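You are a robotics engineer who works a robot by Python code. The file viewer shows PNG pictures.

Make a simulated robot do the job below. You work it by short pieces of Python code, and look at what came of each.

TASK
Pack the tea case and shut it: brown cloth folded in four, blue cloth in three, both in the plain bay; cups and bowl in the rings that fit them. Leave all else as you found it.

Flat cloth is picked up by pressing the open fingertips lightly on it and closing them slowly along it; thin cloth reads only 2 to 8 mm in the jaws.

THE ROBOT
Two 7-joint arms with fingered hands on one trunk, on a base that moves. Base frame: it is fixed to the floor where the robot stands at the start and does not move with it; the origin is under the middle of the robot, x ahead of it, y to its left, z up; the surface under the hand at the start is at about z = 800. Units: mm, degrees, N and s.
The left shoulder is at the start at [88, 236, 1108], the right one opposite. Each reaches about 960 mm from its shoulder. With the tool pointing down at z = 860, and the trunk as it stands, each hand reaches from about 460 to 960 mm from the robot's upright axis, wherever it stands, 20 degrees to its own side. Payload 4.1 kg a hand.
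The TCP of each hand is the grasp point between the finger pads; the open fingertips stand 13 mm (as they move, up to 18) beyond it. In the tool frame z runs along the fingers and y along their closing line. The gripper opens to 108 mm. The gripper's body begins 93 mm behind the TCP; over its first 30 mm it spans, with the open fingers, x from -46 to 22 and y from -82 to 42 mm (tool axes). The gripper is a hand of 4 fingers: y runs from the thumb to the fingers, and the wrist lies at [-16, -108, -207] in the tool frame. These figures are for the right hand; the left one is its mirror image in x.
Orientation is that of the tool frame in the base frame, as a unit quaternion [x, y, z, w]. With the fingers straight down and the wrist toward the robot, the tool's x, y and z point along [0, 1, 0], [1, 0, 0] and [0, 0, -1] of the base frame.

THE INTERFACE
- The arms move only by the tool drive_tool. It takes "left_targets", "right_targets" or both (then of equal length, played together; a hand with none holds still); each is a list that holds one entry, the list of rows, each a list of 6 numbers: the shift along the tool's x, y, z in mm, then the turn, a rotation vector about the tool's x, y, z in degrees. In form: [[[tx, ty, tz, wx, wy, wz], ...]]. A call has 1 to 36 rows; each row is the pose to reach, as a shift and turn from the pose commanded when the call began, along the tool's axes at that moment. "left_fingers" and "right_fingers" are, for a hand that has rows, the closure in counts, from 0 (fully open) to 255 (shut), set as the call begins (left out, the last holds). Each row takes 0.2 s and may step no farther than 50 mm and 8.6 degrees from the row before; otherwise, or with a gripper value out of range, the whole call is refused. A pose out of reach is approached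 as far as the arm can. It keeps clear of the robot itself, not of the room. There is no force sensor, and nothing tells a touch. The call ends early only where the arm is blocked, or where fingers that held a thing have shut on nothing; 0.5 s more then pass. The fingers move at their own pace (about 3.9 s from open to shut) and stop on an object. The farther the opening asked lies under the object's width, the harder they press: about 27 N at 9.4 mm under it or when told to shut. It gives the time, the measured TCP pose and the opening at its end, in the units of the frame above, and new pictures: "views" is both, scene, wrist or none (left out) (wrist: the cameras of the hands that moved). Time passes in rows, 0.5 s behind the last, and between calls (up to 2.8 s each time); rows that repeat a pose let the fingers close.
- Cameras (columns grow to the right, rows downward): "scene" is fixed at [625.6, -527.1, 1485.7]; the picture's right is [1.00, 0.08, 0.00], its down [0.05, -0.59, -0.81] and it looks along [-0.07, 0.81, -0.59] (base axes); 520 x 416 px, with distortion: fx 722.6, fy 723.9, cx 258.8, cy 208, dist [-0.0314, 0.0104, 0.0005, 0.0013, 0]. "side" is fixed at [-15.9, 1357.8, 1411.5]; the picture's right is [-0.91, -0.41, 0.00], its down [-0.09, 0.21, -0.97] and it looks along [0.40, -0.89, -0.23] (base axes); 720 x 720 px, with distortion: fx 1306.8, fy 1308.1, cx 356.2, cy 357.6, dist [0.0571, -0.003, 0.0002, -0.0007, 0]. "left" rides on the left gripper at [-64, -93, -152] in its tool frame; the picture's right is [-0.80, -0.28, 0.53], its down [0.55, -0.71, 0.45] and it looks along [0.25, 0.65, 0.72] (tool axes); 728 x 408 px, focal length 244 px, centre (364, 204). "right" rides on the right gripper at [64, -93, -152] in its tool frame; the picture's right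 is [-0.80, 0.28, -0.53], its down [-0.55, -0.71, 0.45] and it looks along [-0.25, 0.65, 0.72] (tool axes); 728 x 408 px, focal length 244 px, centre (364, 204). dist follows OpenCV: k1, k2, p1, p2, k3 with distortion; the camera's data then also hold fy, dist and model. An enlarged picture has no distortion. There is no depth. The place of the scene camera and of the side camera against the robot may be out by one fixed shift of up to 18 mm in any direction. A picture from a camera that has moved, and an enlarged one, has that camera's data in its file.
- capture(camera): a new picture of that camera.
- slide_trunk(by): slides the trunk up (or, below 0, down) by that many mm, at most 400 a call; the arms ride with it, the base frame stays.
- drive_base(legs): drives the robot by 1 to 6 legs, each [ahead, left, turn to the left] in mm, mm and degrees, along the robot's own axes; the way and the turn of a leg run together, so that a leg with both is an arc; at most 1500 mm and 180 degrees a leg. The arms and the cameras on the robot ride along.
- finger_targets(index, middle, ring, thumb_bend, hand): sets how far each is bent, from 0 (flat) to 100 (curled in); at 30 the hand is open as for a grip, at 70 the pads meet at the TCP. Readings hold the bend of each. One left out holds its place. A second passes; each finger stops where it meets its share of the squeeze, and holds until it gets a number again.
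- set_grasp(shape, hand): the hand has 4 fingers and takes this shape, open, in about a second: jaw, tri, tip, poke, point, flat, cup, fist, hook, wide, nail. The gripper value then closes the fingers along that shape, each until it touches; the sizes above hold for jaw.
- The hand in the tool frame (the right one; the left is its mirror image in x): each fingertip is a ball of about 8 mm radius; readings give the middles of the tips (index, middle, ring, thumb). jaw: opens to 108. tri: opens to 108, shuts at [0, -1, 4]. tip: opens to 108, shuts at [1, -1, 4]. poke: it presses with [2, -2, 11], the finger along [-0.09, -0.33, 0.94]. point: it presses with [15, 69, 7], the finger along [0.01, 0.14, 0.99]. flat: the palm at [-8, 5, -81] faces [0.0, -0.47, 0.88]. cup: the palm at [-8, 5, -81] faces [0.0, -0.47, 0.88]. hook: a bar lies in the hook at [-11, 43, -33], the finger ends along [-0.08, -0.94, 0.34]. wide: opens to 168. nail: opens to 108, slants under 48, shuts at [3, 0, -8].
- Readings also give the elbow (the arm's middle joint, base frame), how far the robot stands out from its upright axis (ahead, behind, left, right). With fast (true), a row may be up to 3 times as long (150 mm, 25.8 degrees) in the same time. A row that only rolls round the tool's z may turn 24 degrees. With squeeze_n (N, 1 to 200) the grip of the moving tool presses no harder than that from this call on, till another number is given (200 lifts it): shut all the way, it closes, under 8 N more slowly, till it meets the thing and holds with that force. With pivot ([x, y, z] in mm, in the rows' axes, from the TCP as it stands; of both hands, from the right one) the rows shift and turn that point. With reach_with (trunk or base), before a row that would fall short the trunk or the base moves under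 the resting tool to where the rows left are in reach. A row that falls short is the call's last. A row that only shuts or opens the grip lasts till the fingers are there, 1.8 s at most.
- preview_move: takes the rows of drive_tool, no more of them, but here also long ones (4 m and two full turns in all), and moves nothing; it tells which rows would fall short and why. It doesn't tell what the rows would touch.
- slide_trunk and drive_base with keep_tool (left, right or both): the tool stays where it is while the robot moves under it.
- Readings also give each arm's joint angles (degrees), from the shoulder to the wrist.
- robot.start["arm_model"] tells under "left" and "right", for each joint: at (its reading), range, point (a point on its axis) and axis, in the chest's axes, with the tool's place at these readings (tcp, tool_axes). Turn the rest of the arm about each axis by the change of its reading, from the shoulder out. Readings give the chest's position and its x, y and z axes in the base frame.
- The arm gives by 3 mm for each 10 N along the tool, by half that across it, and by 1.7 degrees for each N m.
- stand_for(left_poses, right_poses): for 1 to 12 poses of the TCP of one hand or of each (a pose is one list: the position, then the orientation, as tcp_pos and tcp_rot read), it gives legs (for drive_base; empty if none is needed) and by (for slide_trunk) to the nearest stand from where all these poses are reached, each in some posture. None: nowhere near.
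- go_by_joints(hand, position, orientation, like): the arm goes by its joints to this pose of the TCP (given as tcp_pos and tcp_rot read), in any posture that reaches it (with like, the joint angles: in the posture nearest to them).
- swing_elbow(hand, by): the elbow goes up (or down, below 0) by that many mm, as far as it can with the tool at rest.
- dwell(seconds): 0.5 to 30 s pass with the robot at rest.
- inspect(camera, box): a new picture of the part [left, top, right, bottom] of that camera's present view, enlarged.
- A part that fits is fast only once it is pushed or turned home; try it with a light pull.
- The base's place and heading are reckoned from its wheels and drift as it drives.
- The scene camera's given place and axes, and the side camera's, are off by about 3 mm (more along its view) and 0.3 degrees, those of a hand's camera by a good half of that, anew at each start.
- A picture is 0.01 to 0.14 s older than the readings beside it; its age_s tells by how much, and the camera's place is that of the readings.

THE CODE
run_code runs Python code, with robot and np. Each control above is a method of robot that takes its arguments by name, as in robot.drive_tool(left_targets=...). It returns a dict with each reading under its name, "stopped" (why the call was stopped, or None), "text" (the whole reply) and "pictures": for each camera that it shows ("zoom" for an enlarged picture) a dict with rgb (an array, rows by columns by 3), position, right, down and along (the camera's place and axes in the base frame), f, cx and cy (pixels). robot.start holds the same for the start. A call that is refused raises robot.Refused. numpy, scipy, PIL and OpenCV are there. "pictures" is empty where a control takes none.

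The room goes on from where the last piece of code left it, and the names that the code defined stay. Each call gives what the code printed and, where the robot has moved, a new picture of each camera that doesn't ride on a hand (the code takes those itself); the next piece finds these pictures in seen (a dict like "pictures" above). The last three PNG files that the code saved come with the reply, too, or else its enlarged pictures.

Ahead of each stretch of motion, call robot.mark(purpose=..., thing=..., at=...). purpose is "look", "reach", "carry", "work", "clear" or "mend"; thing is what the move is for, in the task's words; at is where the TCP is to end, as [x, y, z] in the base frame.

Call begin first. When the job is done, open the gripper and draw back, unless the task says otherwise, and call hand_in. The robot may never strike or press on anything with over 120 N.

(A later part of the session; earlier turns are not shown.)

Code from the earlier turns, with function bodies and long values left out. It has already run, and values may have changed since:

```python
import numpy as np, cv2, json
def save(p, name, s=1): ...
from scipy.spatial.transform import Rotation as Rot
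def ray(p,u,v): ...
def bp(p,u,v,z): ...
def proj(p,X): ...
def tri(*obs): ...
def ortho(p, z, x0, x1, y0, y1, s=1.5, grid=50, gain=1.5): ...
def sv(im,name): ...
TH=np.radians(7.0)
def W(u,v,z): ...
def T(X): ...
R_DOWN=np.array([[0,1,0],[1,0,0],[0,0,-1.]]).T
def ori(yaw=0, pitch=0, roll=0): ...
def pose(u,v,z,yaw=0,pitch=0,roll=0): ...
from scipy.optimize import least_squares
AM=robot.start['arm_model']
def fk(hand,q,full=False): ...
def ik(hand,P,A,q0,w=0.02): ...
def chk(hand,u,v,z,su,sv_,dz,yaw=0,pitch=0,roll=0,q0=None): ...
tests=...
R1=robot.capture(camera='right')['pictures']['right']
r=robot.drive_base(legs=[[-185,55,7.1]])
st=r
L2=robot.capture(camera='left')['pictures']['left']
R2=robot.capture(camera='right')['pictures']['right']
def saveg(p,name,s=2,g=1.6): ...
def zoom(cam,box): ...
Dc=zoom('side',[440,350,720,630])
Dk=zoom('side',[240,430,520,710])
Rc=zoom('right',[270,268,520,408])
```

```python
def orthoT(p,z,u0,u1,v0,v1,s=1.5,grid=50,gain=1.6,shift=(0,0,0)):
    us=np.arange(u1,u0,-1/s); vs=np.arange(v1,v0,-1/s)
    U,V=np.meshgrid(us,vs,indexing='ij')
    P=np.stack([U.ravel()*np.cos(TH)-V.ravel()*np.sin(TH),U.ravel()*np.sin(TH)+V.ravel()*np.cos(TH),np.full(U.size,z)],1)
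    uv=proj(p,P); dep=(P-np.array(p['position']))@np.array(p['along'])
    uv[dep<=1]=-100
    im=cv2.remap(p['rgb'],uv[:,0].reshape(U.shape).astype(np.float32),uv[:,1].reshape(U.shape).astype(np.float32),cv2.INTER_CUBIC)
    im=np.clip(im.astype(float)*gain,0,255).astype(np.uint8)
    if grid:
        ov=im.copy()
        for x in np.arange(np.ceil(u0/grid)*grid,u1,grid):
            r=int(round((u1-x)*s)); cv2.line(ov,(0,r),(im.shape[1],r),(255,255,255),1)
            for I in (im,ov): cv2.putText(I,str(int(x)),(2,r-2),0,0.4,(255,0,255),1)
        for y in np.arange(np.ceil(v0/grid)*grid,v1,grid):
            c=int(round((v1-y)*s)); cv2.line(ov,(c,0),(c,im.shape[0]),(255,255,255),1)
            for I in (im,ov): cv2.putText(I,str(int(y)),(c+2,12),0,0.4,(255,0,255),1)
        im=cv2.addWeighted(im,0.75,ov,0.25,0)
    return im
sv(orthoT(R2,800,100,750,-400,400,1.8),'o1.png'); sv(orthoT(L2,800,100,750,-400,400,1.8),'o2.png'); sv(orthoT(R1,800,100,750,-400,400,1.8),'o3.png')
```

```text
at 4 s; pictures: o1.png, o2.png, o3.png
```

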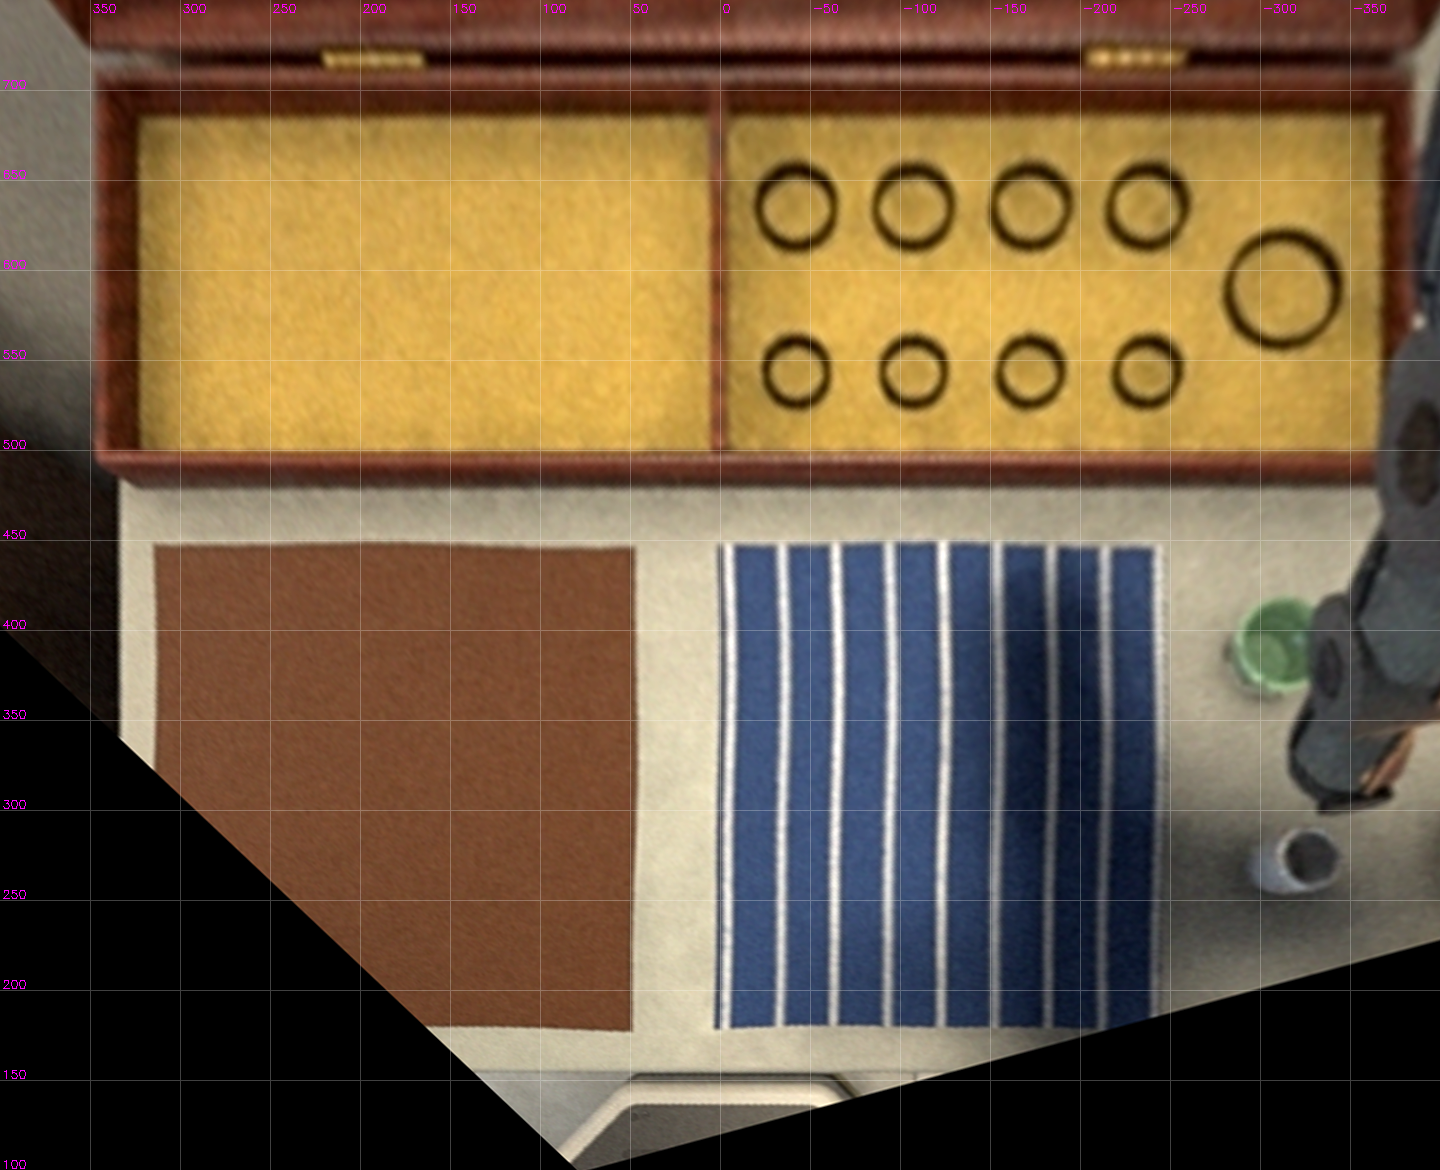

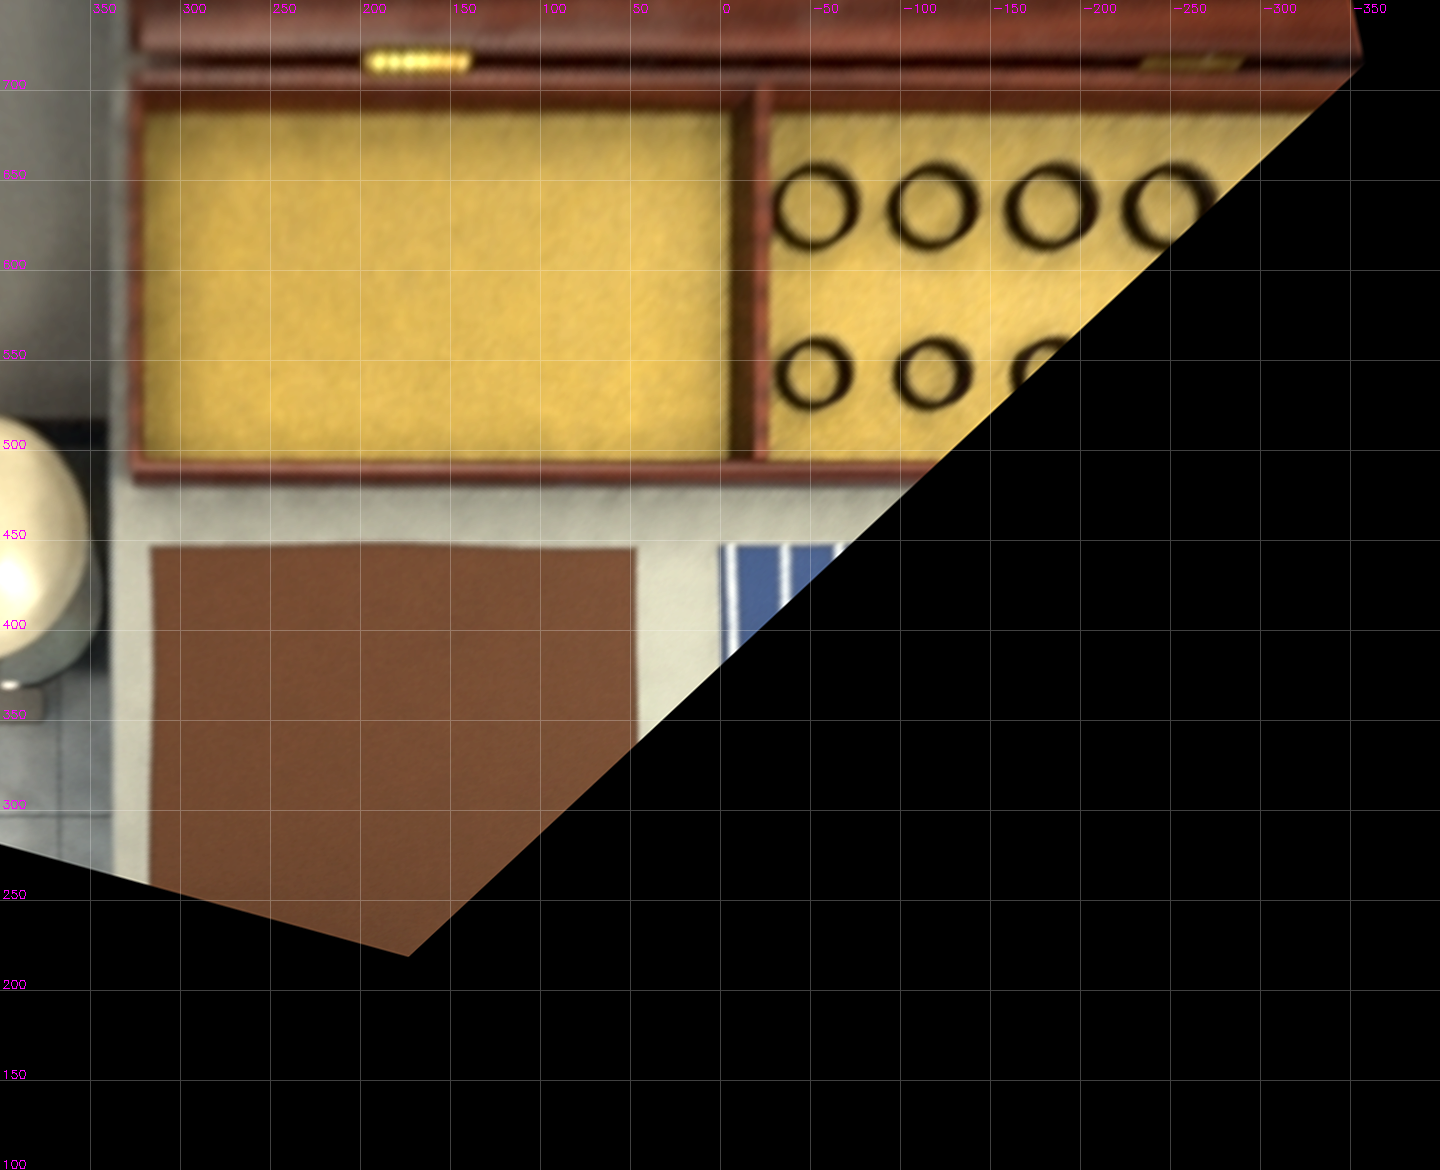

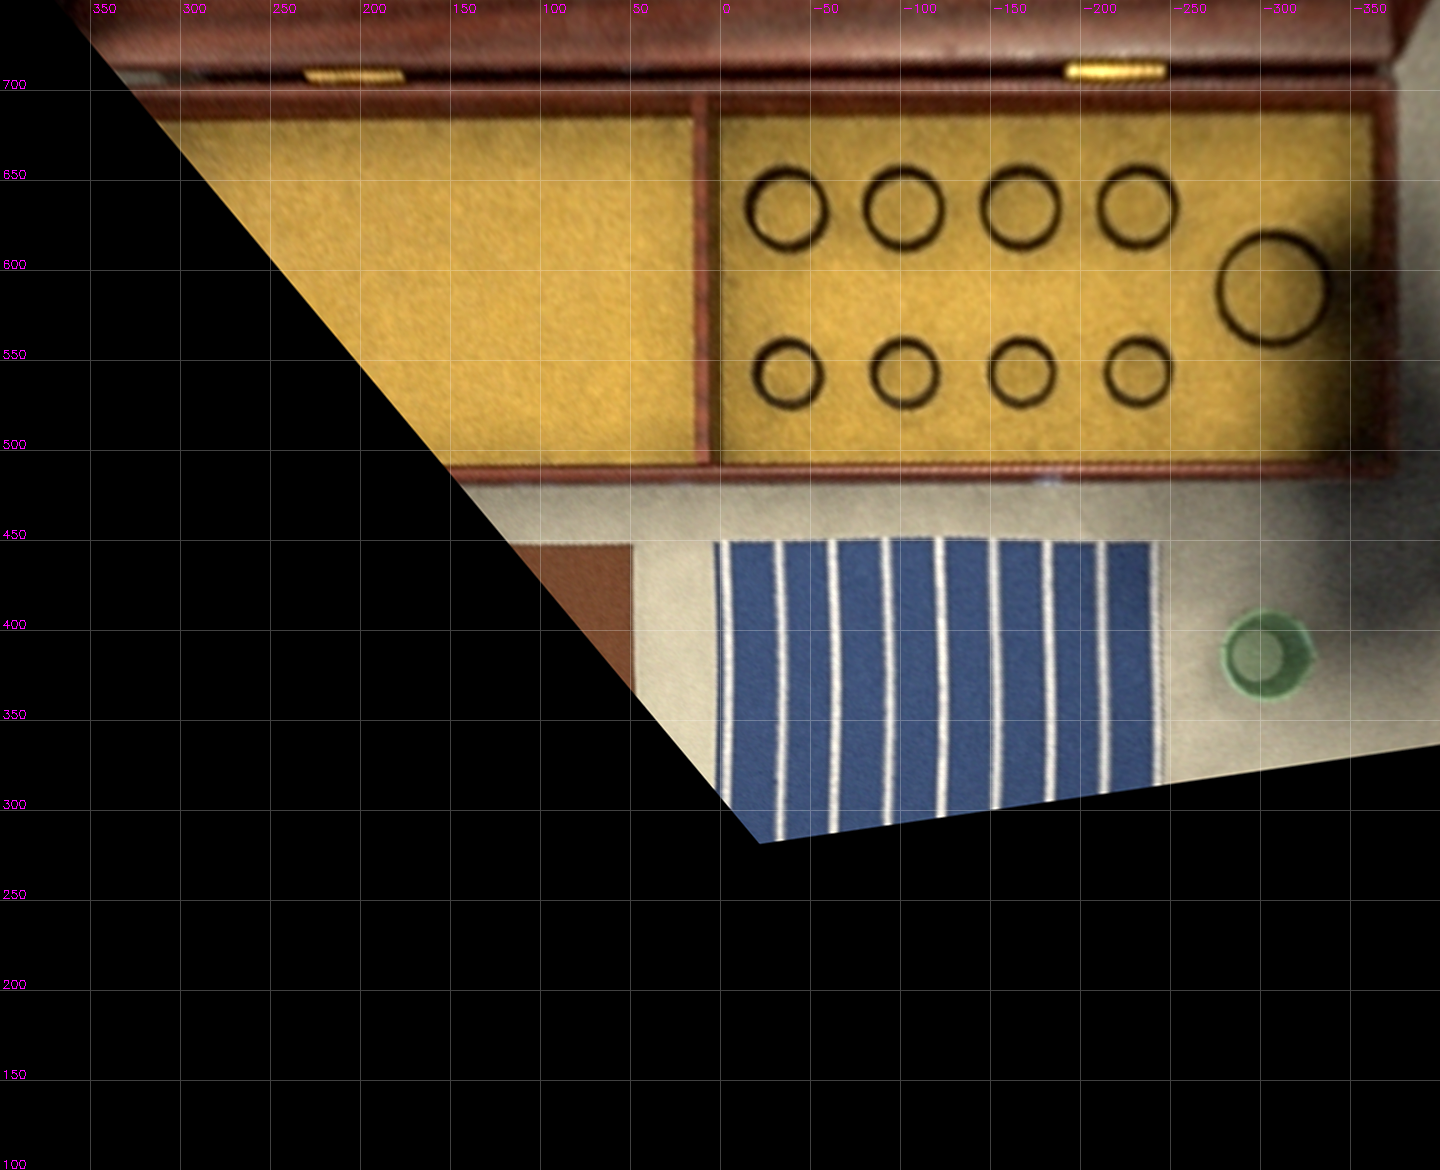

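```python
from scipy.interpolate import PchipInterpolator
from scipy.spatial.transform import Slerp
CMD={}
def meas(h,s=None):
    s=s or st; return np.array(s[h+'_tcp_pos'],float),Rot.from_quat(s[h+'_tcp_rot'])
def resync(h=None):
    for k in ([h] if h else ['left','right']): CMD[k]=meas(k)
resync()
def P(u,v,z,yaw=0,pitch=0,roll=0): return (W(u,v,z),ori(yaw,pitch,roll))
def ypr(R):
    M=Rot.from_euler('z',-TH)*R*Rot.from_matrix(R_DOWN).inv()
    a=M.as_euler('ZYX',degrees=True); return np.array([a[0],-a[1],a[2]])
def curve(p0,wps):
    pts=[p0]+list(wps)
    X=np.array([p[0] for p in pts]); Rs=[p[1] for p in pts]
    d=[max(np.linalg.norm(X[i+1]-X[i]),5.0*np.degrees((Rs[i].inv()*Rs[i+1]).magnitude()),1e-3) for i in range(len(pts)-1)]
    return X,Rs,np.array(d)
def sample(starts,wpss,step=35,n=None,ease=True,lin=False):
    cs=[curve(s,w) for s,w in zip(starts,wpss)]
    same=len(set(len(c[2]) for c in cs))==1
    if same:
        dd=np.max([c[2] for c in cs],0); ds=[dd]*len(cs)
    else: ds=[c[2] for c in cs]
    Ltot=max(d.sum() for d in ds)
    n0=n or max(1,int(np.ceil(Ltot/step))+(2 if ease and Ltot>step else 0))
    while True:
        w=np.ones(n0)
        if ease and n0>=4: w[0]=0.5; w[-1]=0.35; w[-2]=0.7; w[1]=0.85
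        s=np.cumsum(w)/w.sum(); out=[]; ok=True
        for (X,Rs,_),d,s0 in zip(cs,ds,starts):
            t=np.r_[0,np.cumsum(d)]/d.sum(); t[-1]=1; ss=np.clip(s,0,1)
            XT=np.array([T(x) for x in X])
            if lin or len(t)==2: Pp=np.stack([np.interp(ss,t,XT[:,k]) for k in range(3)],1)
            else: Pp=PchipInterpolator(t,XT)(ss)
            Pp=np.array([W(*x) for x in Pp])
            Rr=Slerp(t,Rot.concatenate(Rs))(ss)
            seq=[(Pp[i],Rr[i]) for i in range(n0)]
            prev=s0
            for q in seq:
                if np.linalg.norm(q[0]-prev[0])>48.5 or np.degrees((prev[1].inv()*q[1]).magnitude())>8.3: ok=False
                prev=q
            out.append(seq)
        if ok: return out
        n0+=1
def torows(s0,seq):
    return [[round(float(a),3) for a in np.r_[s0[1].inv().apply(p-s0[0]),(s0[1].inv()*R).as_rotvec(degrees=True)]] for p,R in seq]
def brief(r,hands=('left','right')):
    for h in hands:
        p,R=meas(h,r)
        print(h,'T',T(p).round(1),'ypr',ypr(R).round(1),'meas-cmd',(T(p)-T(CMD[h][0])).round(1),'w',r[h+'_grip_width'],'q',np.round(r[h+'_joint angles']).astype(int).tolist())
        print('    tips',r[h+'_fingertips'],'bend',r[h+'_bend'])
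    print('   clock',r['clock'],'chest z',r['chest position'][2],'stopped',r['stopped'])
LOG=[]
def drive(seqs,fing={},views=None,quiet=False,**kw):
    global st
    a={}
    for h,seq in seqs.items():
        a[h+'_targets']=[torows(CMD[h],seq)]
        if fing.get(h) is not None: a[h+'_fingers']=int(fing[h])
    if views: a['views']=views
    r=robot.drive_tool(**a,**kw); st=r; LOG.append(r)
    for h,seq in seqs.items(): CMD[h]=seq[-1]
    if r['stopped']:
        print('STOPPED',r['stopped']); print(r['text'])
    if not quiet: brief(r,list(seqs))
    return r
def plan(left=None,right=None,hold=0,**k):
    hs=[h for h,w in (('left',left),('right',right)) if w is not None]; ws=[w for w in (left,right) if w is not None]
    out=sample([CMD[h] for h in hs],ws,**k)
    return {h:s+[s[-1]]*hold for h,s in zip(hs,out)}
def preview(seqs):
    r=robot.preview_move(**{h+'_targets':[torows(CMD[h],s)] for h,s in seqs.items()}); print(len(list(seqs.values())[0]),'rows:',r['text']); return r
def chain(*plans):
    return {h:sum([p[h] for p in plans],[]) for h in plans[0]}
def cam(h): return robot.capture(camera=h)['pictures'][h]
for h in CMD: print(h,T(CMD[h][0]).round(1),ypr(CMD[h][1]).round(1))
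print('base',T([-194.3,43.9,0]))
vL,vR,uM=286,77,312.5
pl=plan(left=[P(uM,vL,900),P(uM,vL,815),P(290,vL,975),P(420,vL,825,0,-30)],right=[P(uM,vR,900),P(uM,vR,815),P(290,vR,975),P(420,vR,825,0,-30)],step=45)
preview(pl)
```

```text
left [ 416.2  377.4 1193.4] [-0.1 -0.2  0. ]
right [ 304.7 -138.4 1244.1] [-0.2 -0.1 -0.1]
base [-187.50165309   67.25198948    0.        ]
28 rows: left hand would fall short: row 8, 9, 10, 20, 21, 22 (row 8: joint 4, 6 at its end (1 is at the shoulder); short by 18.0 mm and 0.0 degrees; another posture of the arm reaches the last pose; with reach_with the robot looks for a place from which the rows are in reach)
left fingertips at the last pose, as now bent (base frame): [[432.0, 332.0, 792.0], [431.0, 351.0, 792.0], [430.0, 369.0, 795.0], [326.0, 335.0, 855.0]]
right fingertips at the last pose, as now bent (base frame): [[455.0, 142.0, 792.0], [458.0, 124.0, 792.0], [463.0, 106.0, 795.0], [353.0, 114.0, 855.0]]
at 4 s; pictures: scene, side
```

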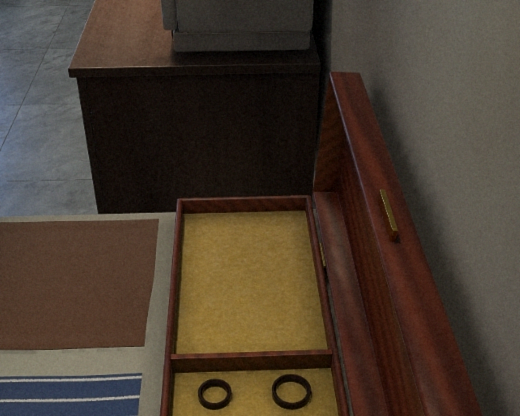

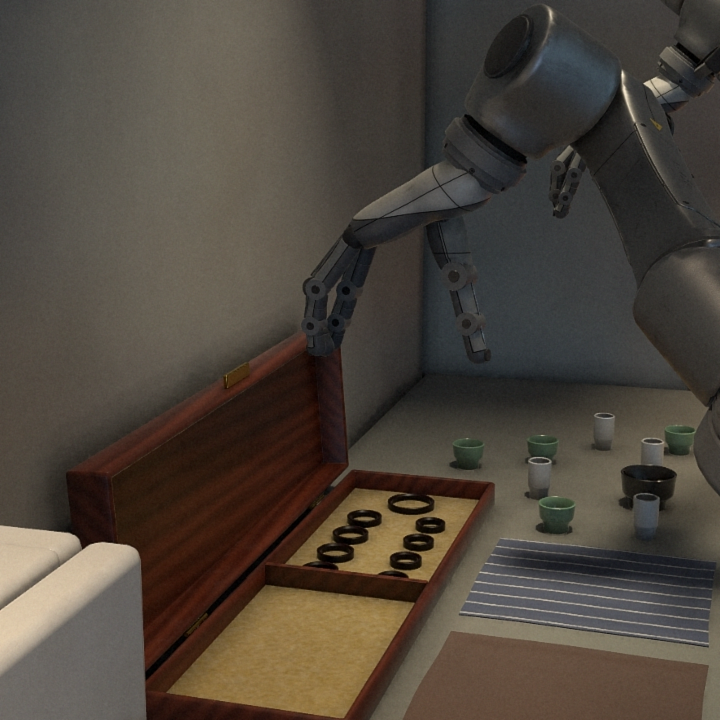

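```python
for pt,ut in [(-15,300),(-22,295),(-25,280)]:
    pl=plan(left=[P(365,300,950),P(uM,vL,850),P(uM,vL,815),P(uM-3,vL,880,0,-5),P(ut,vL,965,0,pt),P(420,vL,825,0,-30)],right=[P(330,40,950),P(uM,vR,850),P(uM,vR,815),P(uM-3,vR,880,0,-5),P(ut,vR,965,0,pt),P(420,vR,825,0,-30)],step=40)
    preview(pl)
```

```text
27 rows: every row is in reach
left fingertips at the last pose, as now bent (base frame): [[432.0, 332.0, 792.0], [431.0, 351.0, 792.0], [430.0, 369.0, 795.0], [326.0, 335.0, 855.0]]
right fingertips at the last pose, as now bent (base frame): [[455.0, 142.0, 792.0], [458.0, 124.0, 792.0], [463.0, 106.0, 795.0], [353.0, 114.0, 855.0]]
28 rows: every row is in reach
left fingertips at the last pose, as now bent (base frame): [[432.0, 332.0, 792.0], [431.0, 351.0, 792.0], [430.0, 369.0, 795.0], [326.0, 335.0, 855.0]]
right fingertips at the last pose, as now bent (base frame): [[455.0, 142.0, 792.0], [458.0, 124.0, 792.0], [463.0, 106.0, 795.0], [353.0, 114.0, 855.0]]
30 rows: every row is in reach
left fingertips at the last pose, as now bent (base frame): [[432.0, 332.0, 792.0], [431.0, 351.0, 792.0], [430.0, 369.0, 795.0], [326.0, 335.0, 855.0]]
right fingertips at the last pose, as now bent (base frame): [[455.0, 142.0, 792.0], [458.0, 124.0, 792.0], [463.0, 106.0, 795.0], [353.0, 114.0, 855.0]]
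at 4 s; pictures: scene, side
```

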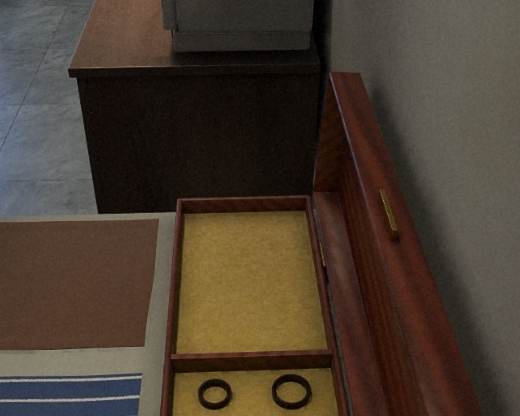

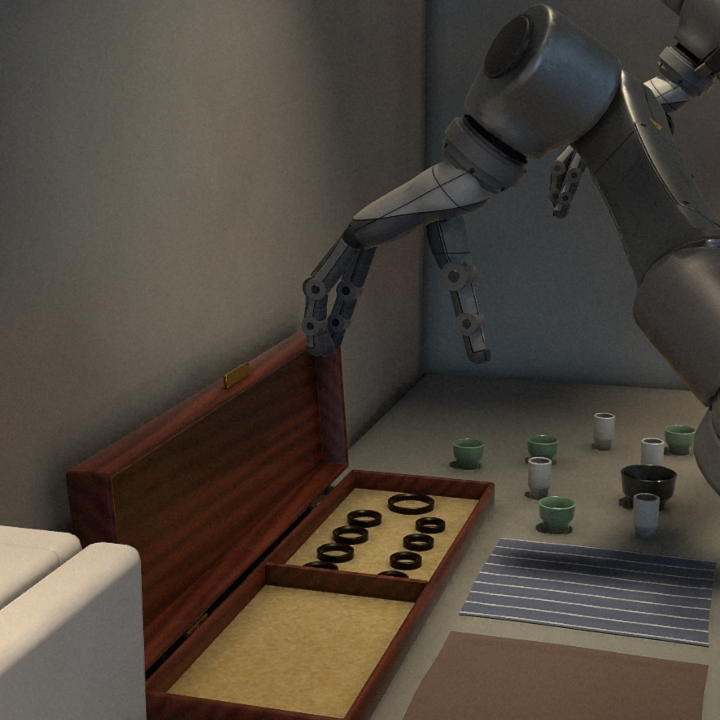

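```python
robot.mark(purpose='reach',thing='brown cloth',at=[float(a) for a in W(uM,vL,817)])
pl=plan(left=[P(365,305,960),P(uM,vL,835)],right=[P(322,30,960),P(uM,vR,835)],step=38)
r=drive(pl,{'left':130,'right':130},views='wrist')
L3=r['pictures']['left'];R3=r['pictures']['right']
saveg(L3,'l.png');saveg(R3,'r.png')
Dz=zoom('side',[420,440,720,720]); saveg(Dz,'a.png',1.3)
```

```text
left T [311.5 285.5 836.9] ypr [-0.1 -0.2  0. ] meas-cmd [-1.  -0.5  1.9] w 53.0 q [21, 54, -55, 134, 11, -82, 73]
    tips [[-8.7, 34.4, 3.8], [9.8, 34.0, 4.3], [26.7, 34.8, -0.1], [2.7, -34.8, 3.5]] bend [50.0, 50.0, 50.0, 51.0]
right T [310.7  76.8 836.5] ypr [-0.2 -0.1 -0.1] meas-cmd [-1.8 -0.2  1.5] w 53.0 q [65, 29, -78, 113, -149, 92, -84]
    tips [[8.2, 34.3, 4.1], [-9.7, 33.8, 3.4], [-26.9, 34.8, 0.3], [-3.1, -35.4, 2.8]] bend [50.0, 50.0, 50.0, 51.0]
   clock 8.5 chest z 1228.2 stopped None
at 9 s; pictures: scene, side, l.png, r.png, a.png
```

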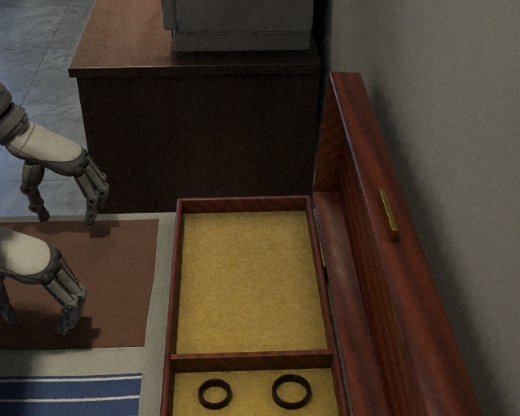

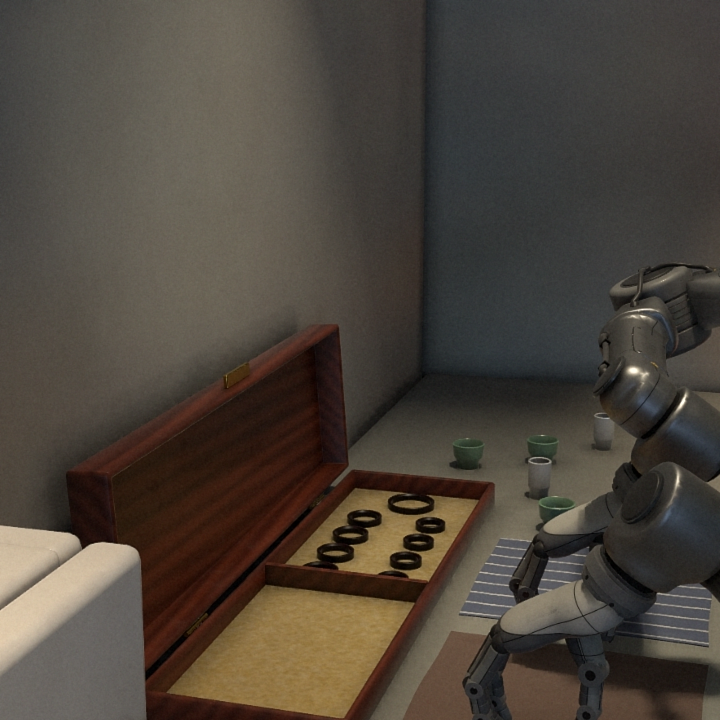

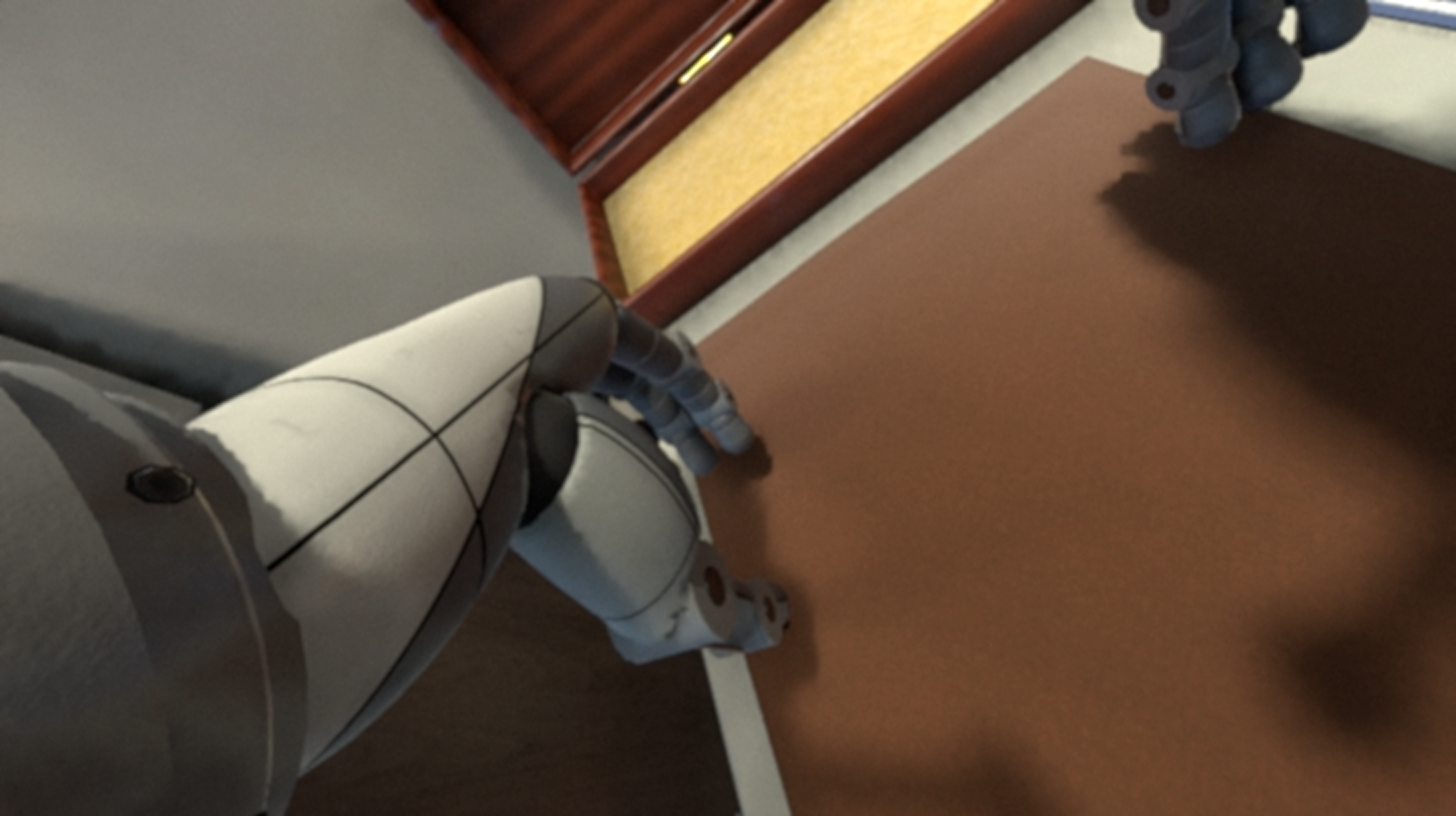

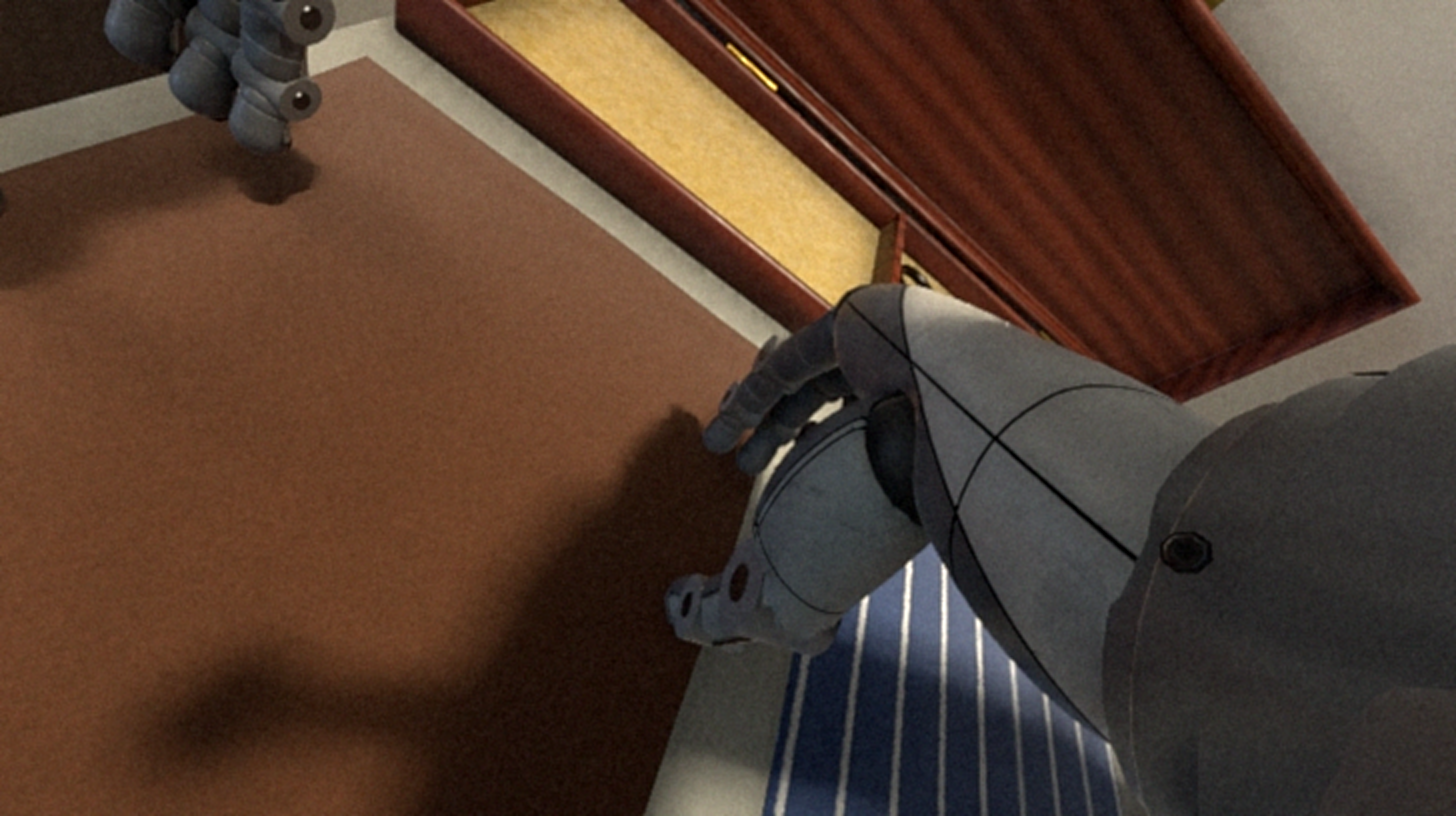

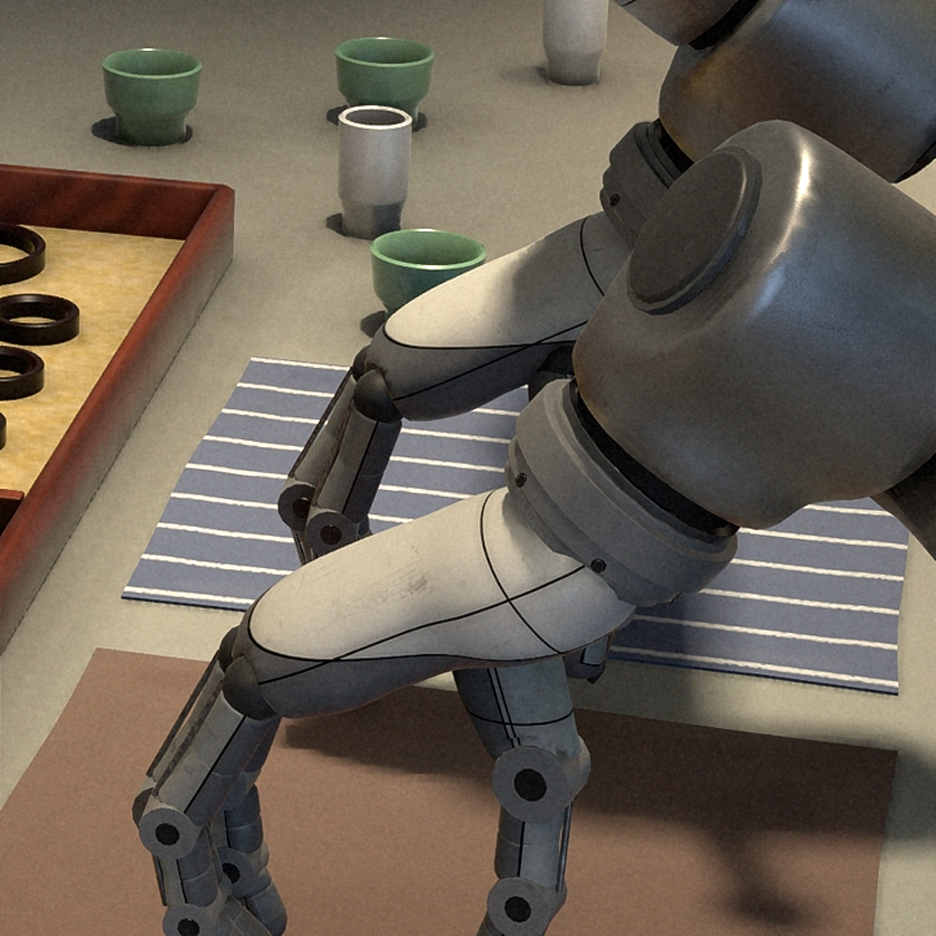

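```python
for nm,obs in [('FR',[(L3,1088/2-.25,57/2-.25),(L2,1292/2-.25,423/2-.25),(R2,418/2-.25,439/2-.25)]),('FL',[(R3,366/2-.25,57/2-.25),(L2,990/2-.25,573/2-.25),(R2,159/2-.25,293/2-.25)])]:
    X,e=tri(*obs); print(nm,T(X).round(1),e)
    print([T(bp(*o,801.5)).round(1) for o in obs])
print(robot.capture(camera='left')['text'])
```

```text
FR [445.3  46.6 800.9] [0.7, 0.9, 0.6]
[array([444.5,  46.4, 801.5]), array([444.7,  47.8, 801.5]), array([445.7,  46.4, 801.5])]
FL [447.2 316.  798.4] [1.2, 0.9, 1.7]
[array([442.5, 313.7, 801.5]), array([445.7, 315.5, 801.5]), array([447.8, 313.8, 801.5])]
taken
at 9 s; pictures: none, as the robot has not moved
```

```python
pl=plan(left=[P(uM+0.5,vL,810)],right=[P(uM+1,vR,810)],n=4,hold=1)
r=drive(pl)
```

```text
left T [311.4 286.  813.6] ypr [-0.1  0.2 -0. ] meas-cmd [-1.6 -0.   3.6] w 53.3 q [19, 52, -56, 131, 8, -79, 73]
    tips [[-8.7, 34.4, 3.8], [9.8, 34.0, 4.3], [26.7, 34.8, -0.1], [2.7, -34.8, 3.5]] bend [51.0, 51.0, 50.0, 51.0]
right T [312.2  77.1 813.4] ypr [-0.2  0.2 -0. ] meas-cmd [-1.3  0.1  3.4] w 53.3 q [64, 29, -80, 111, -151, 90, -84]
    tips [[8.2, 34.3, 4.1], [-9.7, 33.8, 3.4], [-26.9, 34.8, 0.3], [-3.1, -35.4, 2.8]] bend [50.0, 51.0, 50.0, 51.0]
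   clock 9.6 chest z 1228.4 stopped None
at 10 s; pictures: scene, side
```

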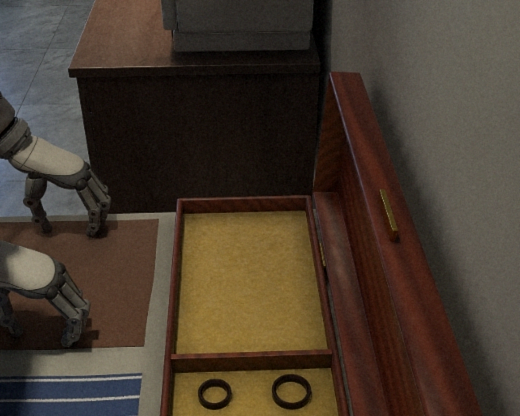

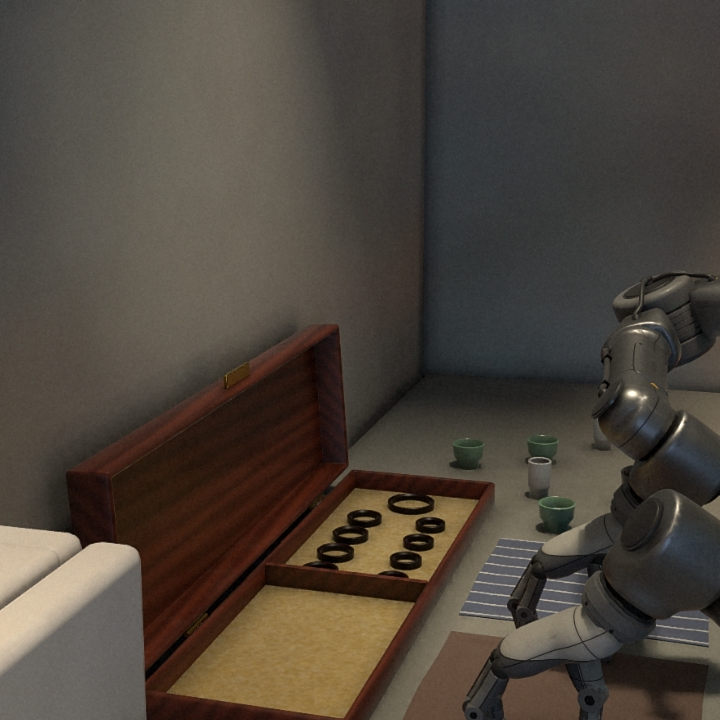

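```python
robot.mark(purpose='work',thing='brown cloth',at=[float(a) for a in W(uM,vL,813)])
pl=plan(left=[P(uM+1,vL,808.5)],right=[P(uM+1,vR,808.5)],n=1,hold=10)
r=drive(pl,{'left':255,'right':255},views='wrist')
saveg(r['pictures']['left'],'l.png');saveg(r['pictures']['right'],'r.png')
Sz=zoom('scene',[0,170,220,390]); saveg(Sz,'a.png',2)
```

```text
left T [313.2 285.  814.3] ypr [-0.1 -0.   0. ] meas-cmd [-0.3 -1.   5.8] w 0.0 q [19, 52, -56, 131, 8, -79, 73]
    tips [[-8.2, 3.5, 5.4], [10.8, 2.5, 6.0], [27.4, -0.3, -0.3], [0.1, -11.9, 3.9]] bend [70.0, 71.0, 72.0, 70.0]
right T [313.1  77.6 814.4] ypr [-0.2 -0.1  0.1] meas-cmd [-0.4  0.6  5.9] w 0.0 q [64, 29, -80, 111, -151, 89, -84]
    tips [[8.8, 3.0, 4.9], [-10.3, 7.0, 4.9], [-27.2, 0.2, 0.0], [-0.9, -17.0, 4.0]] bend [70.0, 70.0, 72.0, 69.0]
   clock 12.3 chest z 1228.3 stopped None
at 13 s; pictures: scene, side, l.png, r.png, a.png
```

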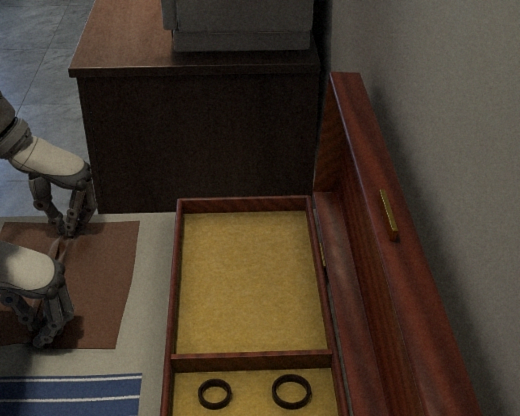

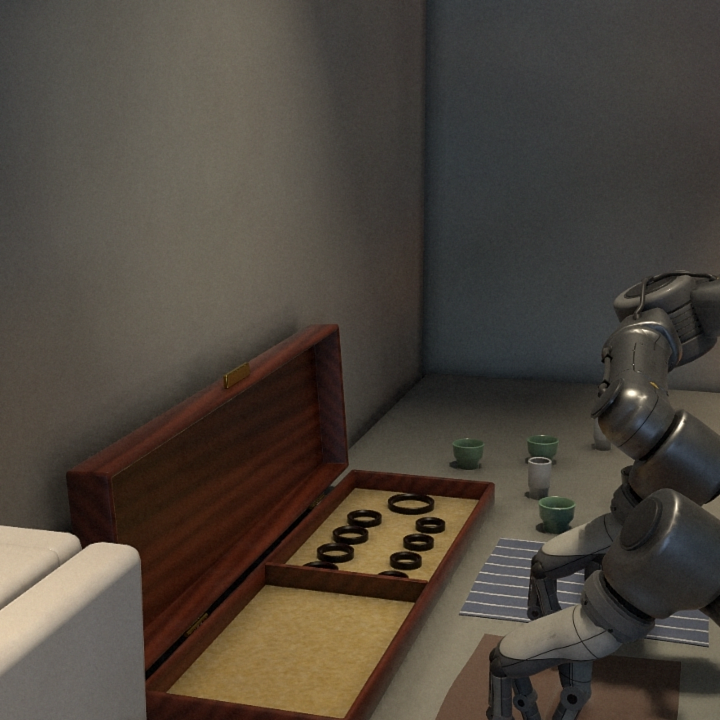

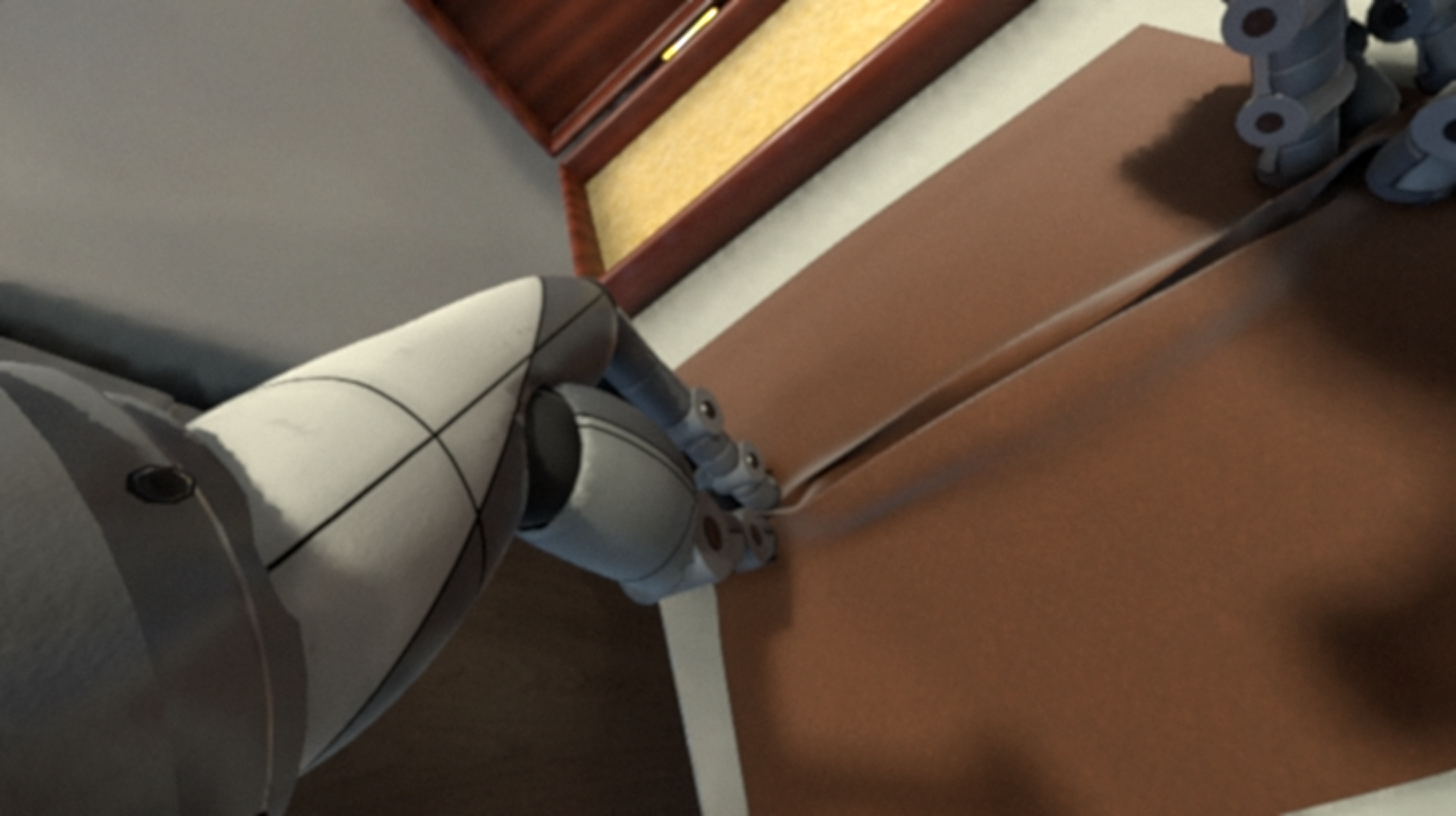

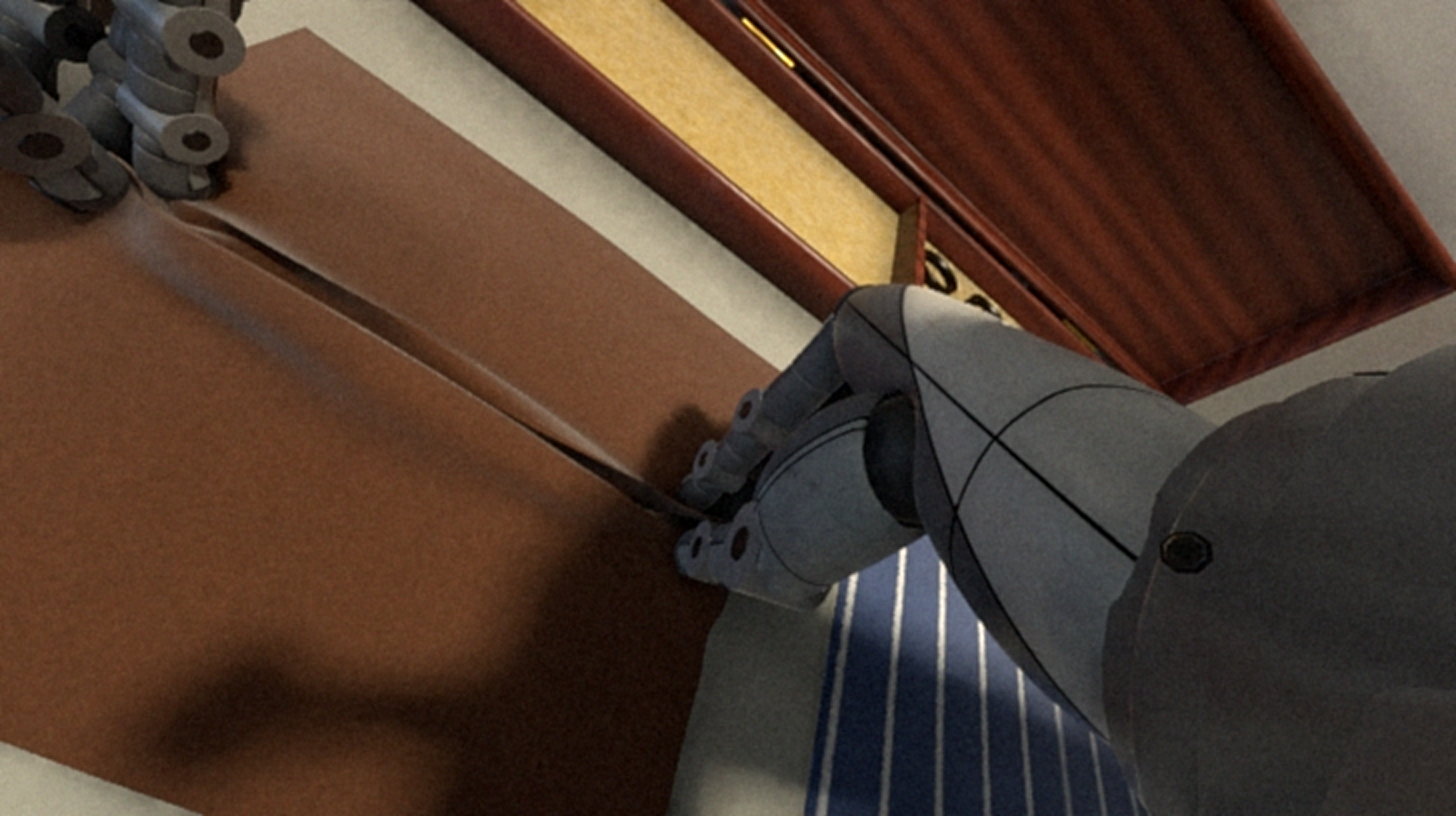

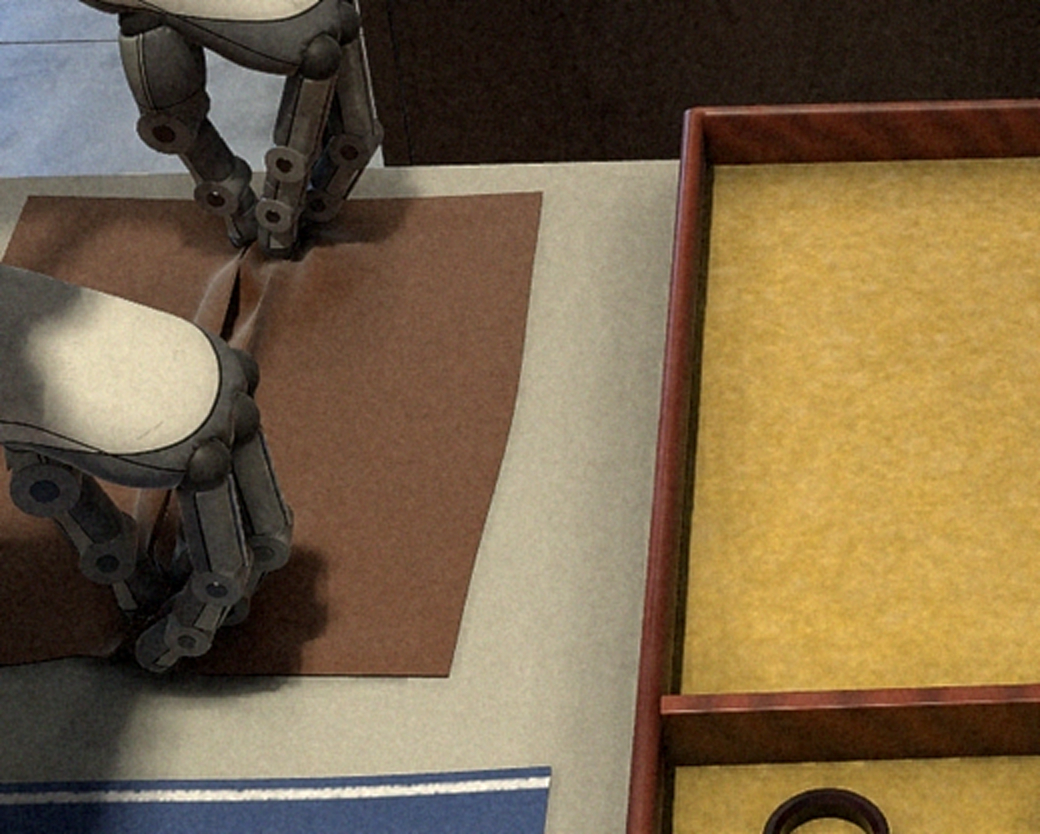

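```python
Lp,Rp=r['pictures']['left'],r['pictures']['right']
print([T(bp(Lp,u/2,v/2,801)).round() for u,v in [(1143,25),(680,368),(1290,812),(1450,770)]])
print([T(bp(Rp,u/2,v/2,801)).round() for u,v in [(307,28),(775,368),(5,742),(200,812)]])
pl=plan(left=[P(uM,vL+1,830),P(uM-2,vL+2,870,0,-4)],right=[P(uM,vR-1,830),P(uM-2,vR-2,870,0,-4)],n=6)
r=drive(pl,views='wrist')
saveg(r['pictures']['left'],'l.png');saveg(r['pictures']['right'],'r.png')
Sz=zoom('scene',[0,150,220,370]); saveg(Sz,'a.png',2)
```

```text
[array([415.,  47., 801.]), array([414., 294., 801.]), array([196., 200., 801.]), array([195., 173., 801.])]
[array([412., 314., 801.]), array([413.,  68., 801.]), array([199., 193., 801.]), array([198., 158., 801.])]
left T [308.9 287.9 871.8] ypr [-0.  -4.1 -0.1] meas-cmd [-1.6 -0.1  1.8] w 0.0 q [24, 55, -51, 138, 21, -88, 72]
    tips [[-9.8, 2.7, 3.5], [7.5, 3.9, 3.7], [27.4, -0.3, -0.3], [-0.9, -10.2, 4.6]] bend [70.0, 71.0, 72.0, 70.0]
right T [308.6  75.2 871.6] ypr [-0.3 -3.9  0.1] meas-cmd [-1.9  0.2  1.6] w 0.0 q [68, 31, -74, 114, -141, 93, -86]
    tips [[8.8, 3.0, 4.9], [-9.7, 4.0, 3.7], [-27.2, 0.2, 0.0], [1.0, -10.0, 3.0]] bend [70.0, 71.0, 72.0, 69.0]
   clock 14.9 chest z 1228.2 stopped None
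at 17 s; pictures: scene, side, l.png, r.png, a.png
```

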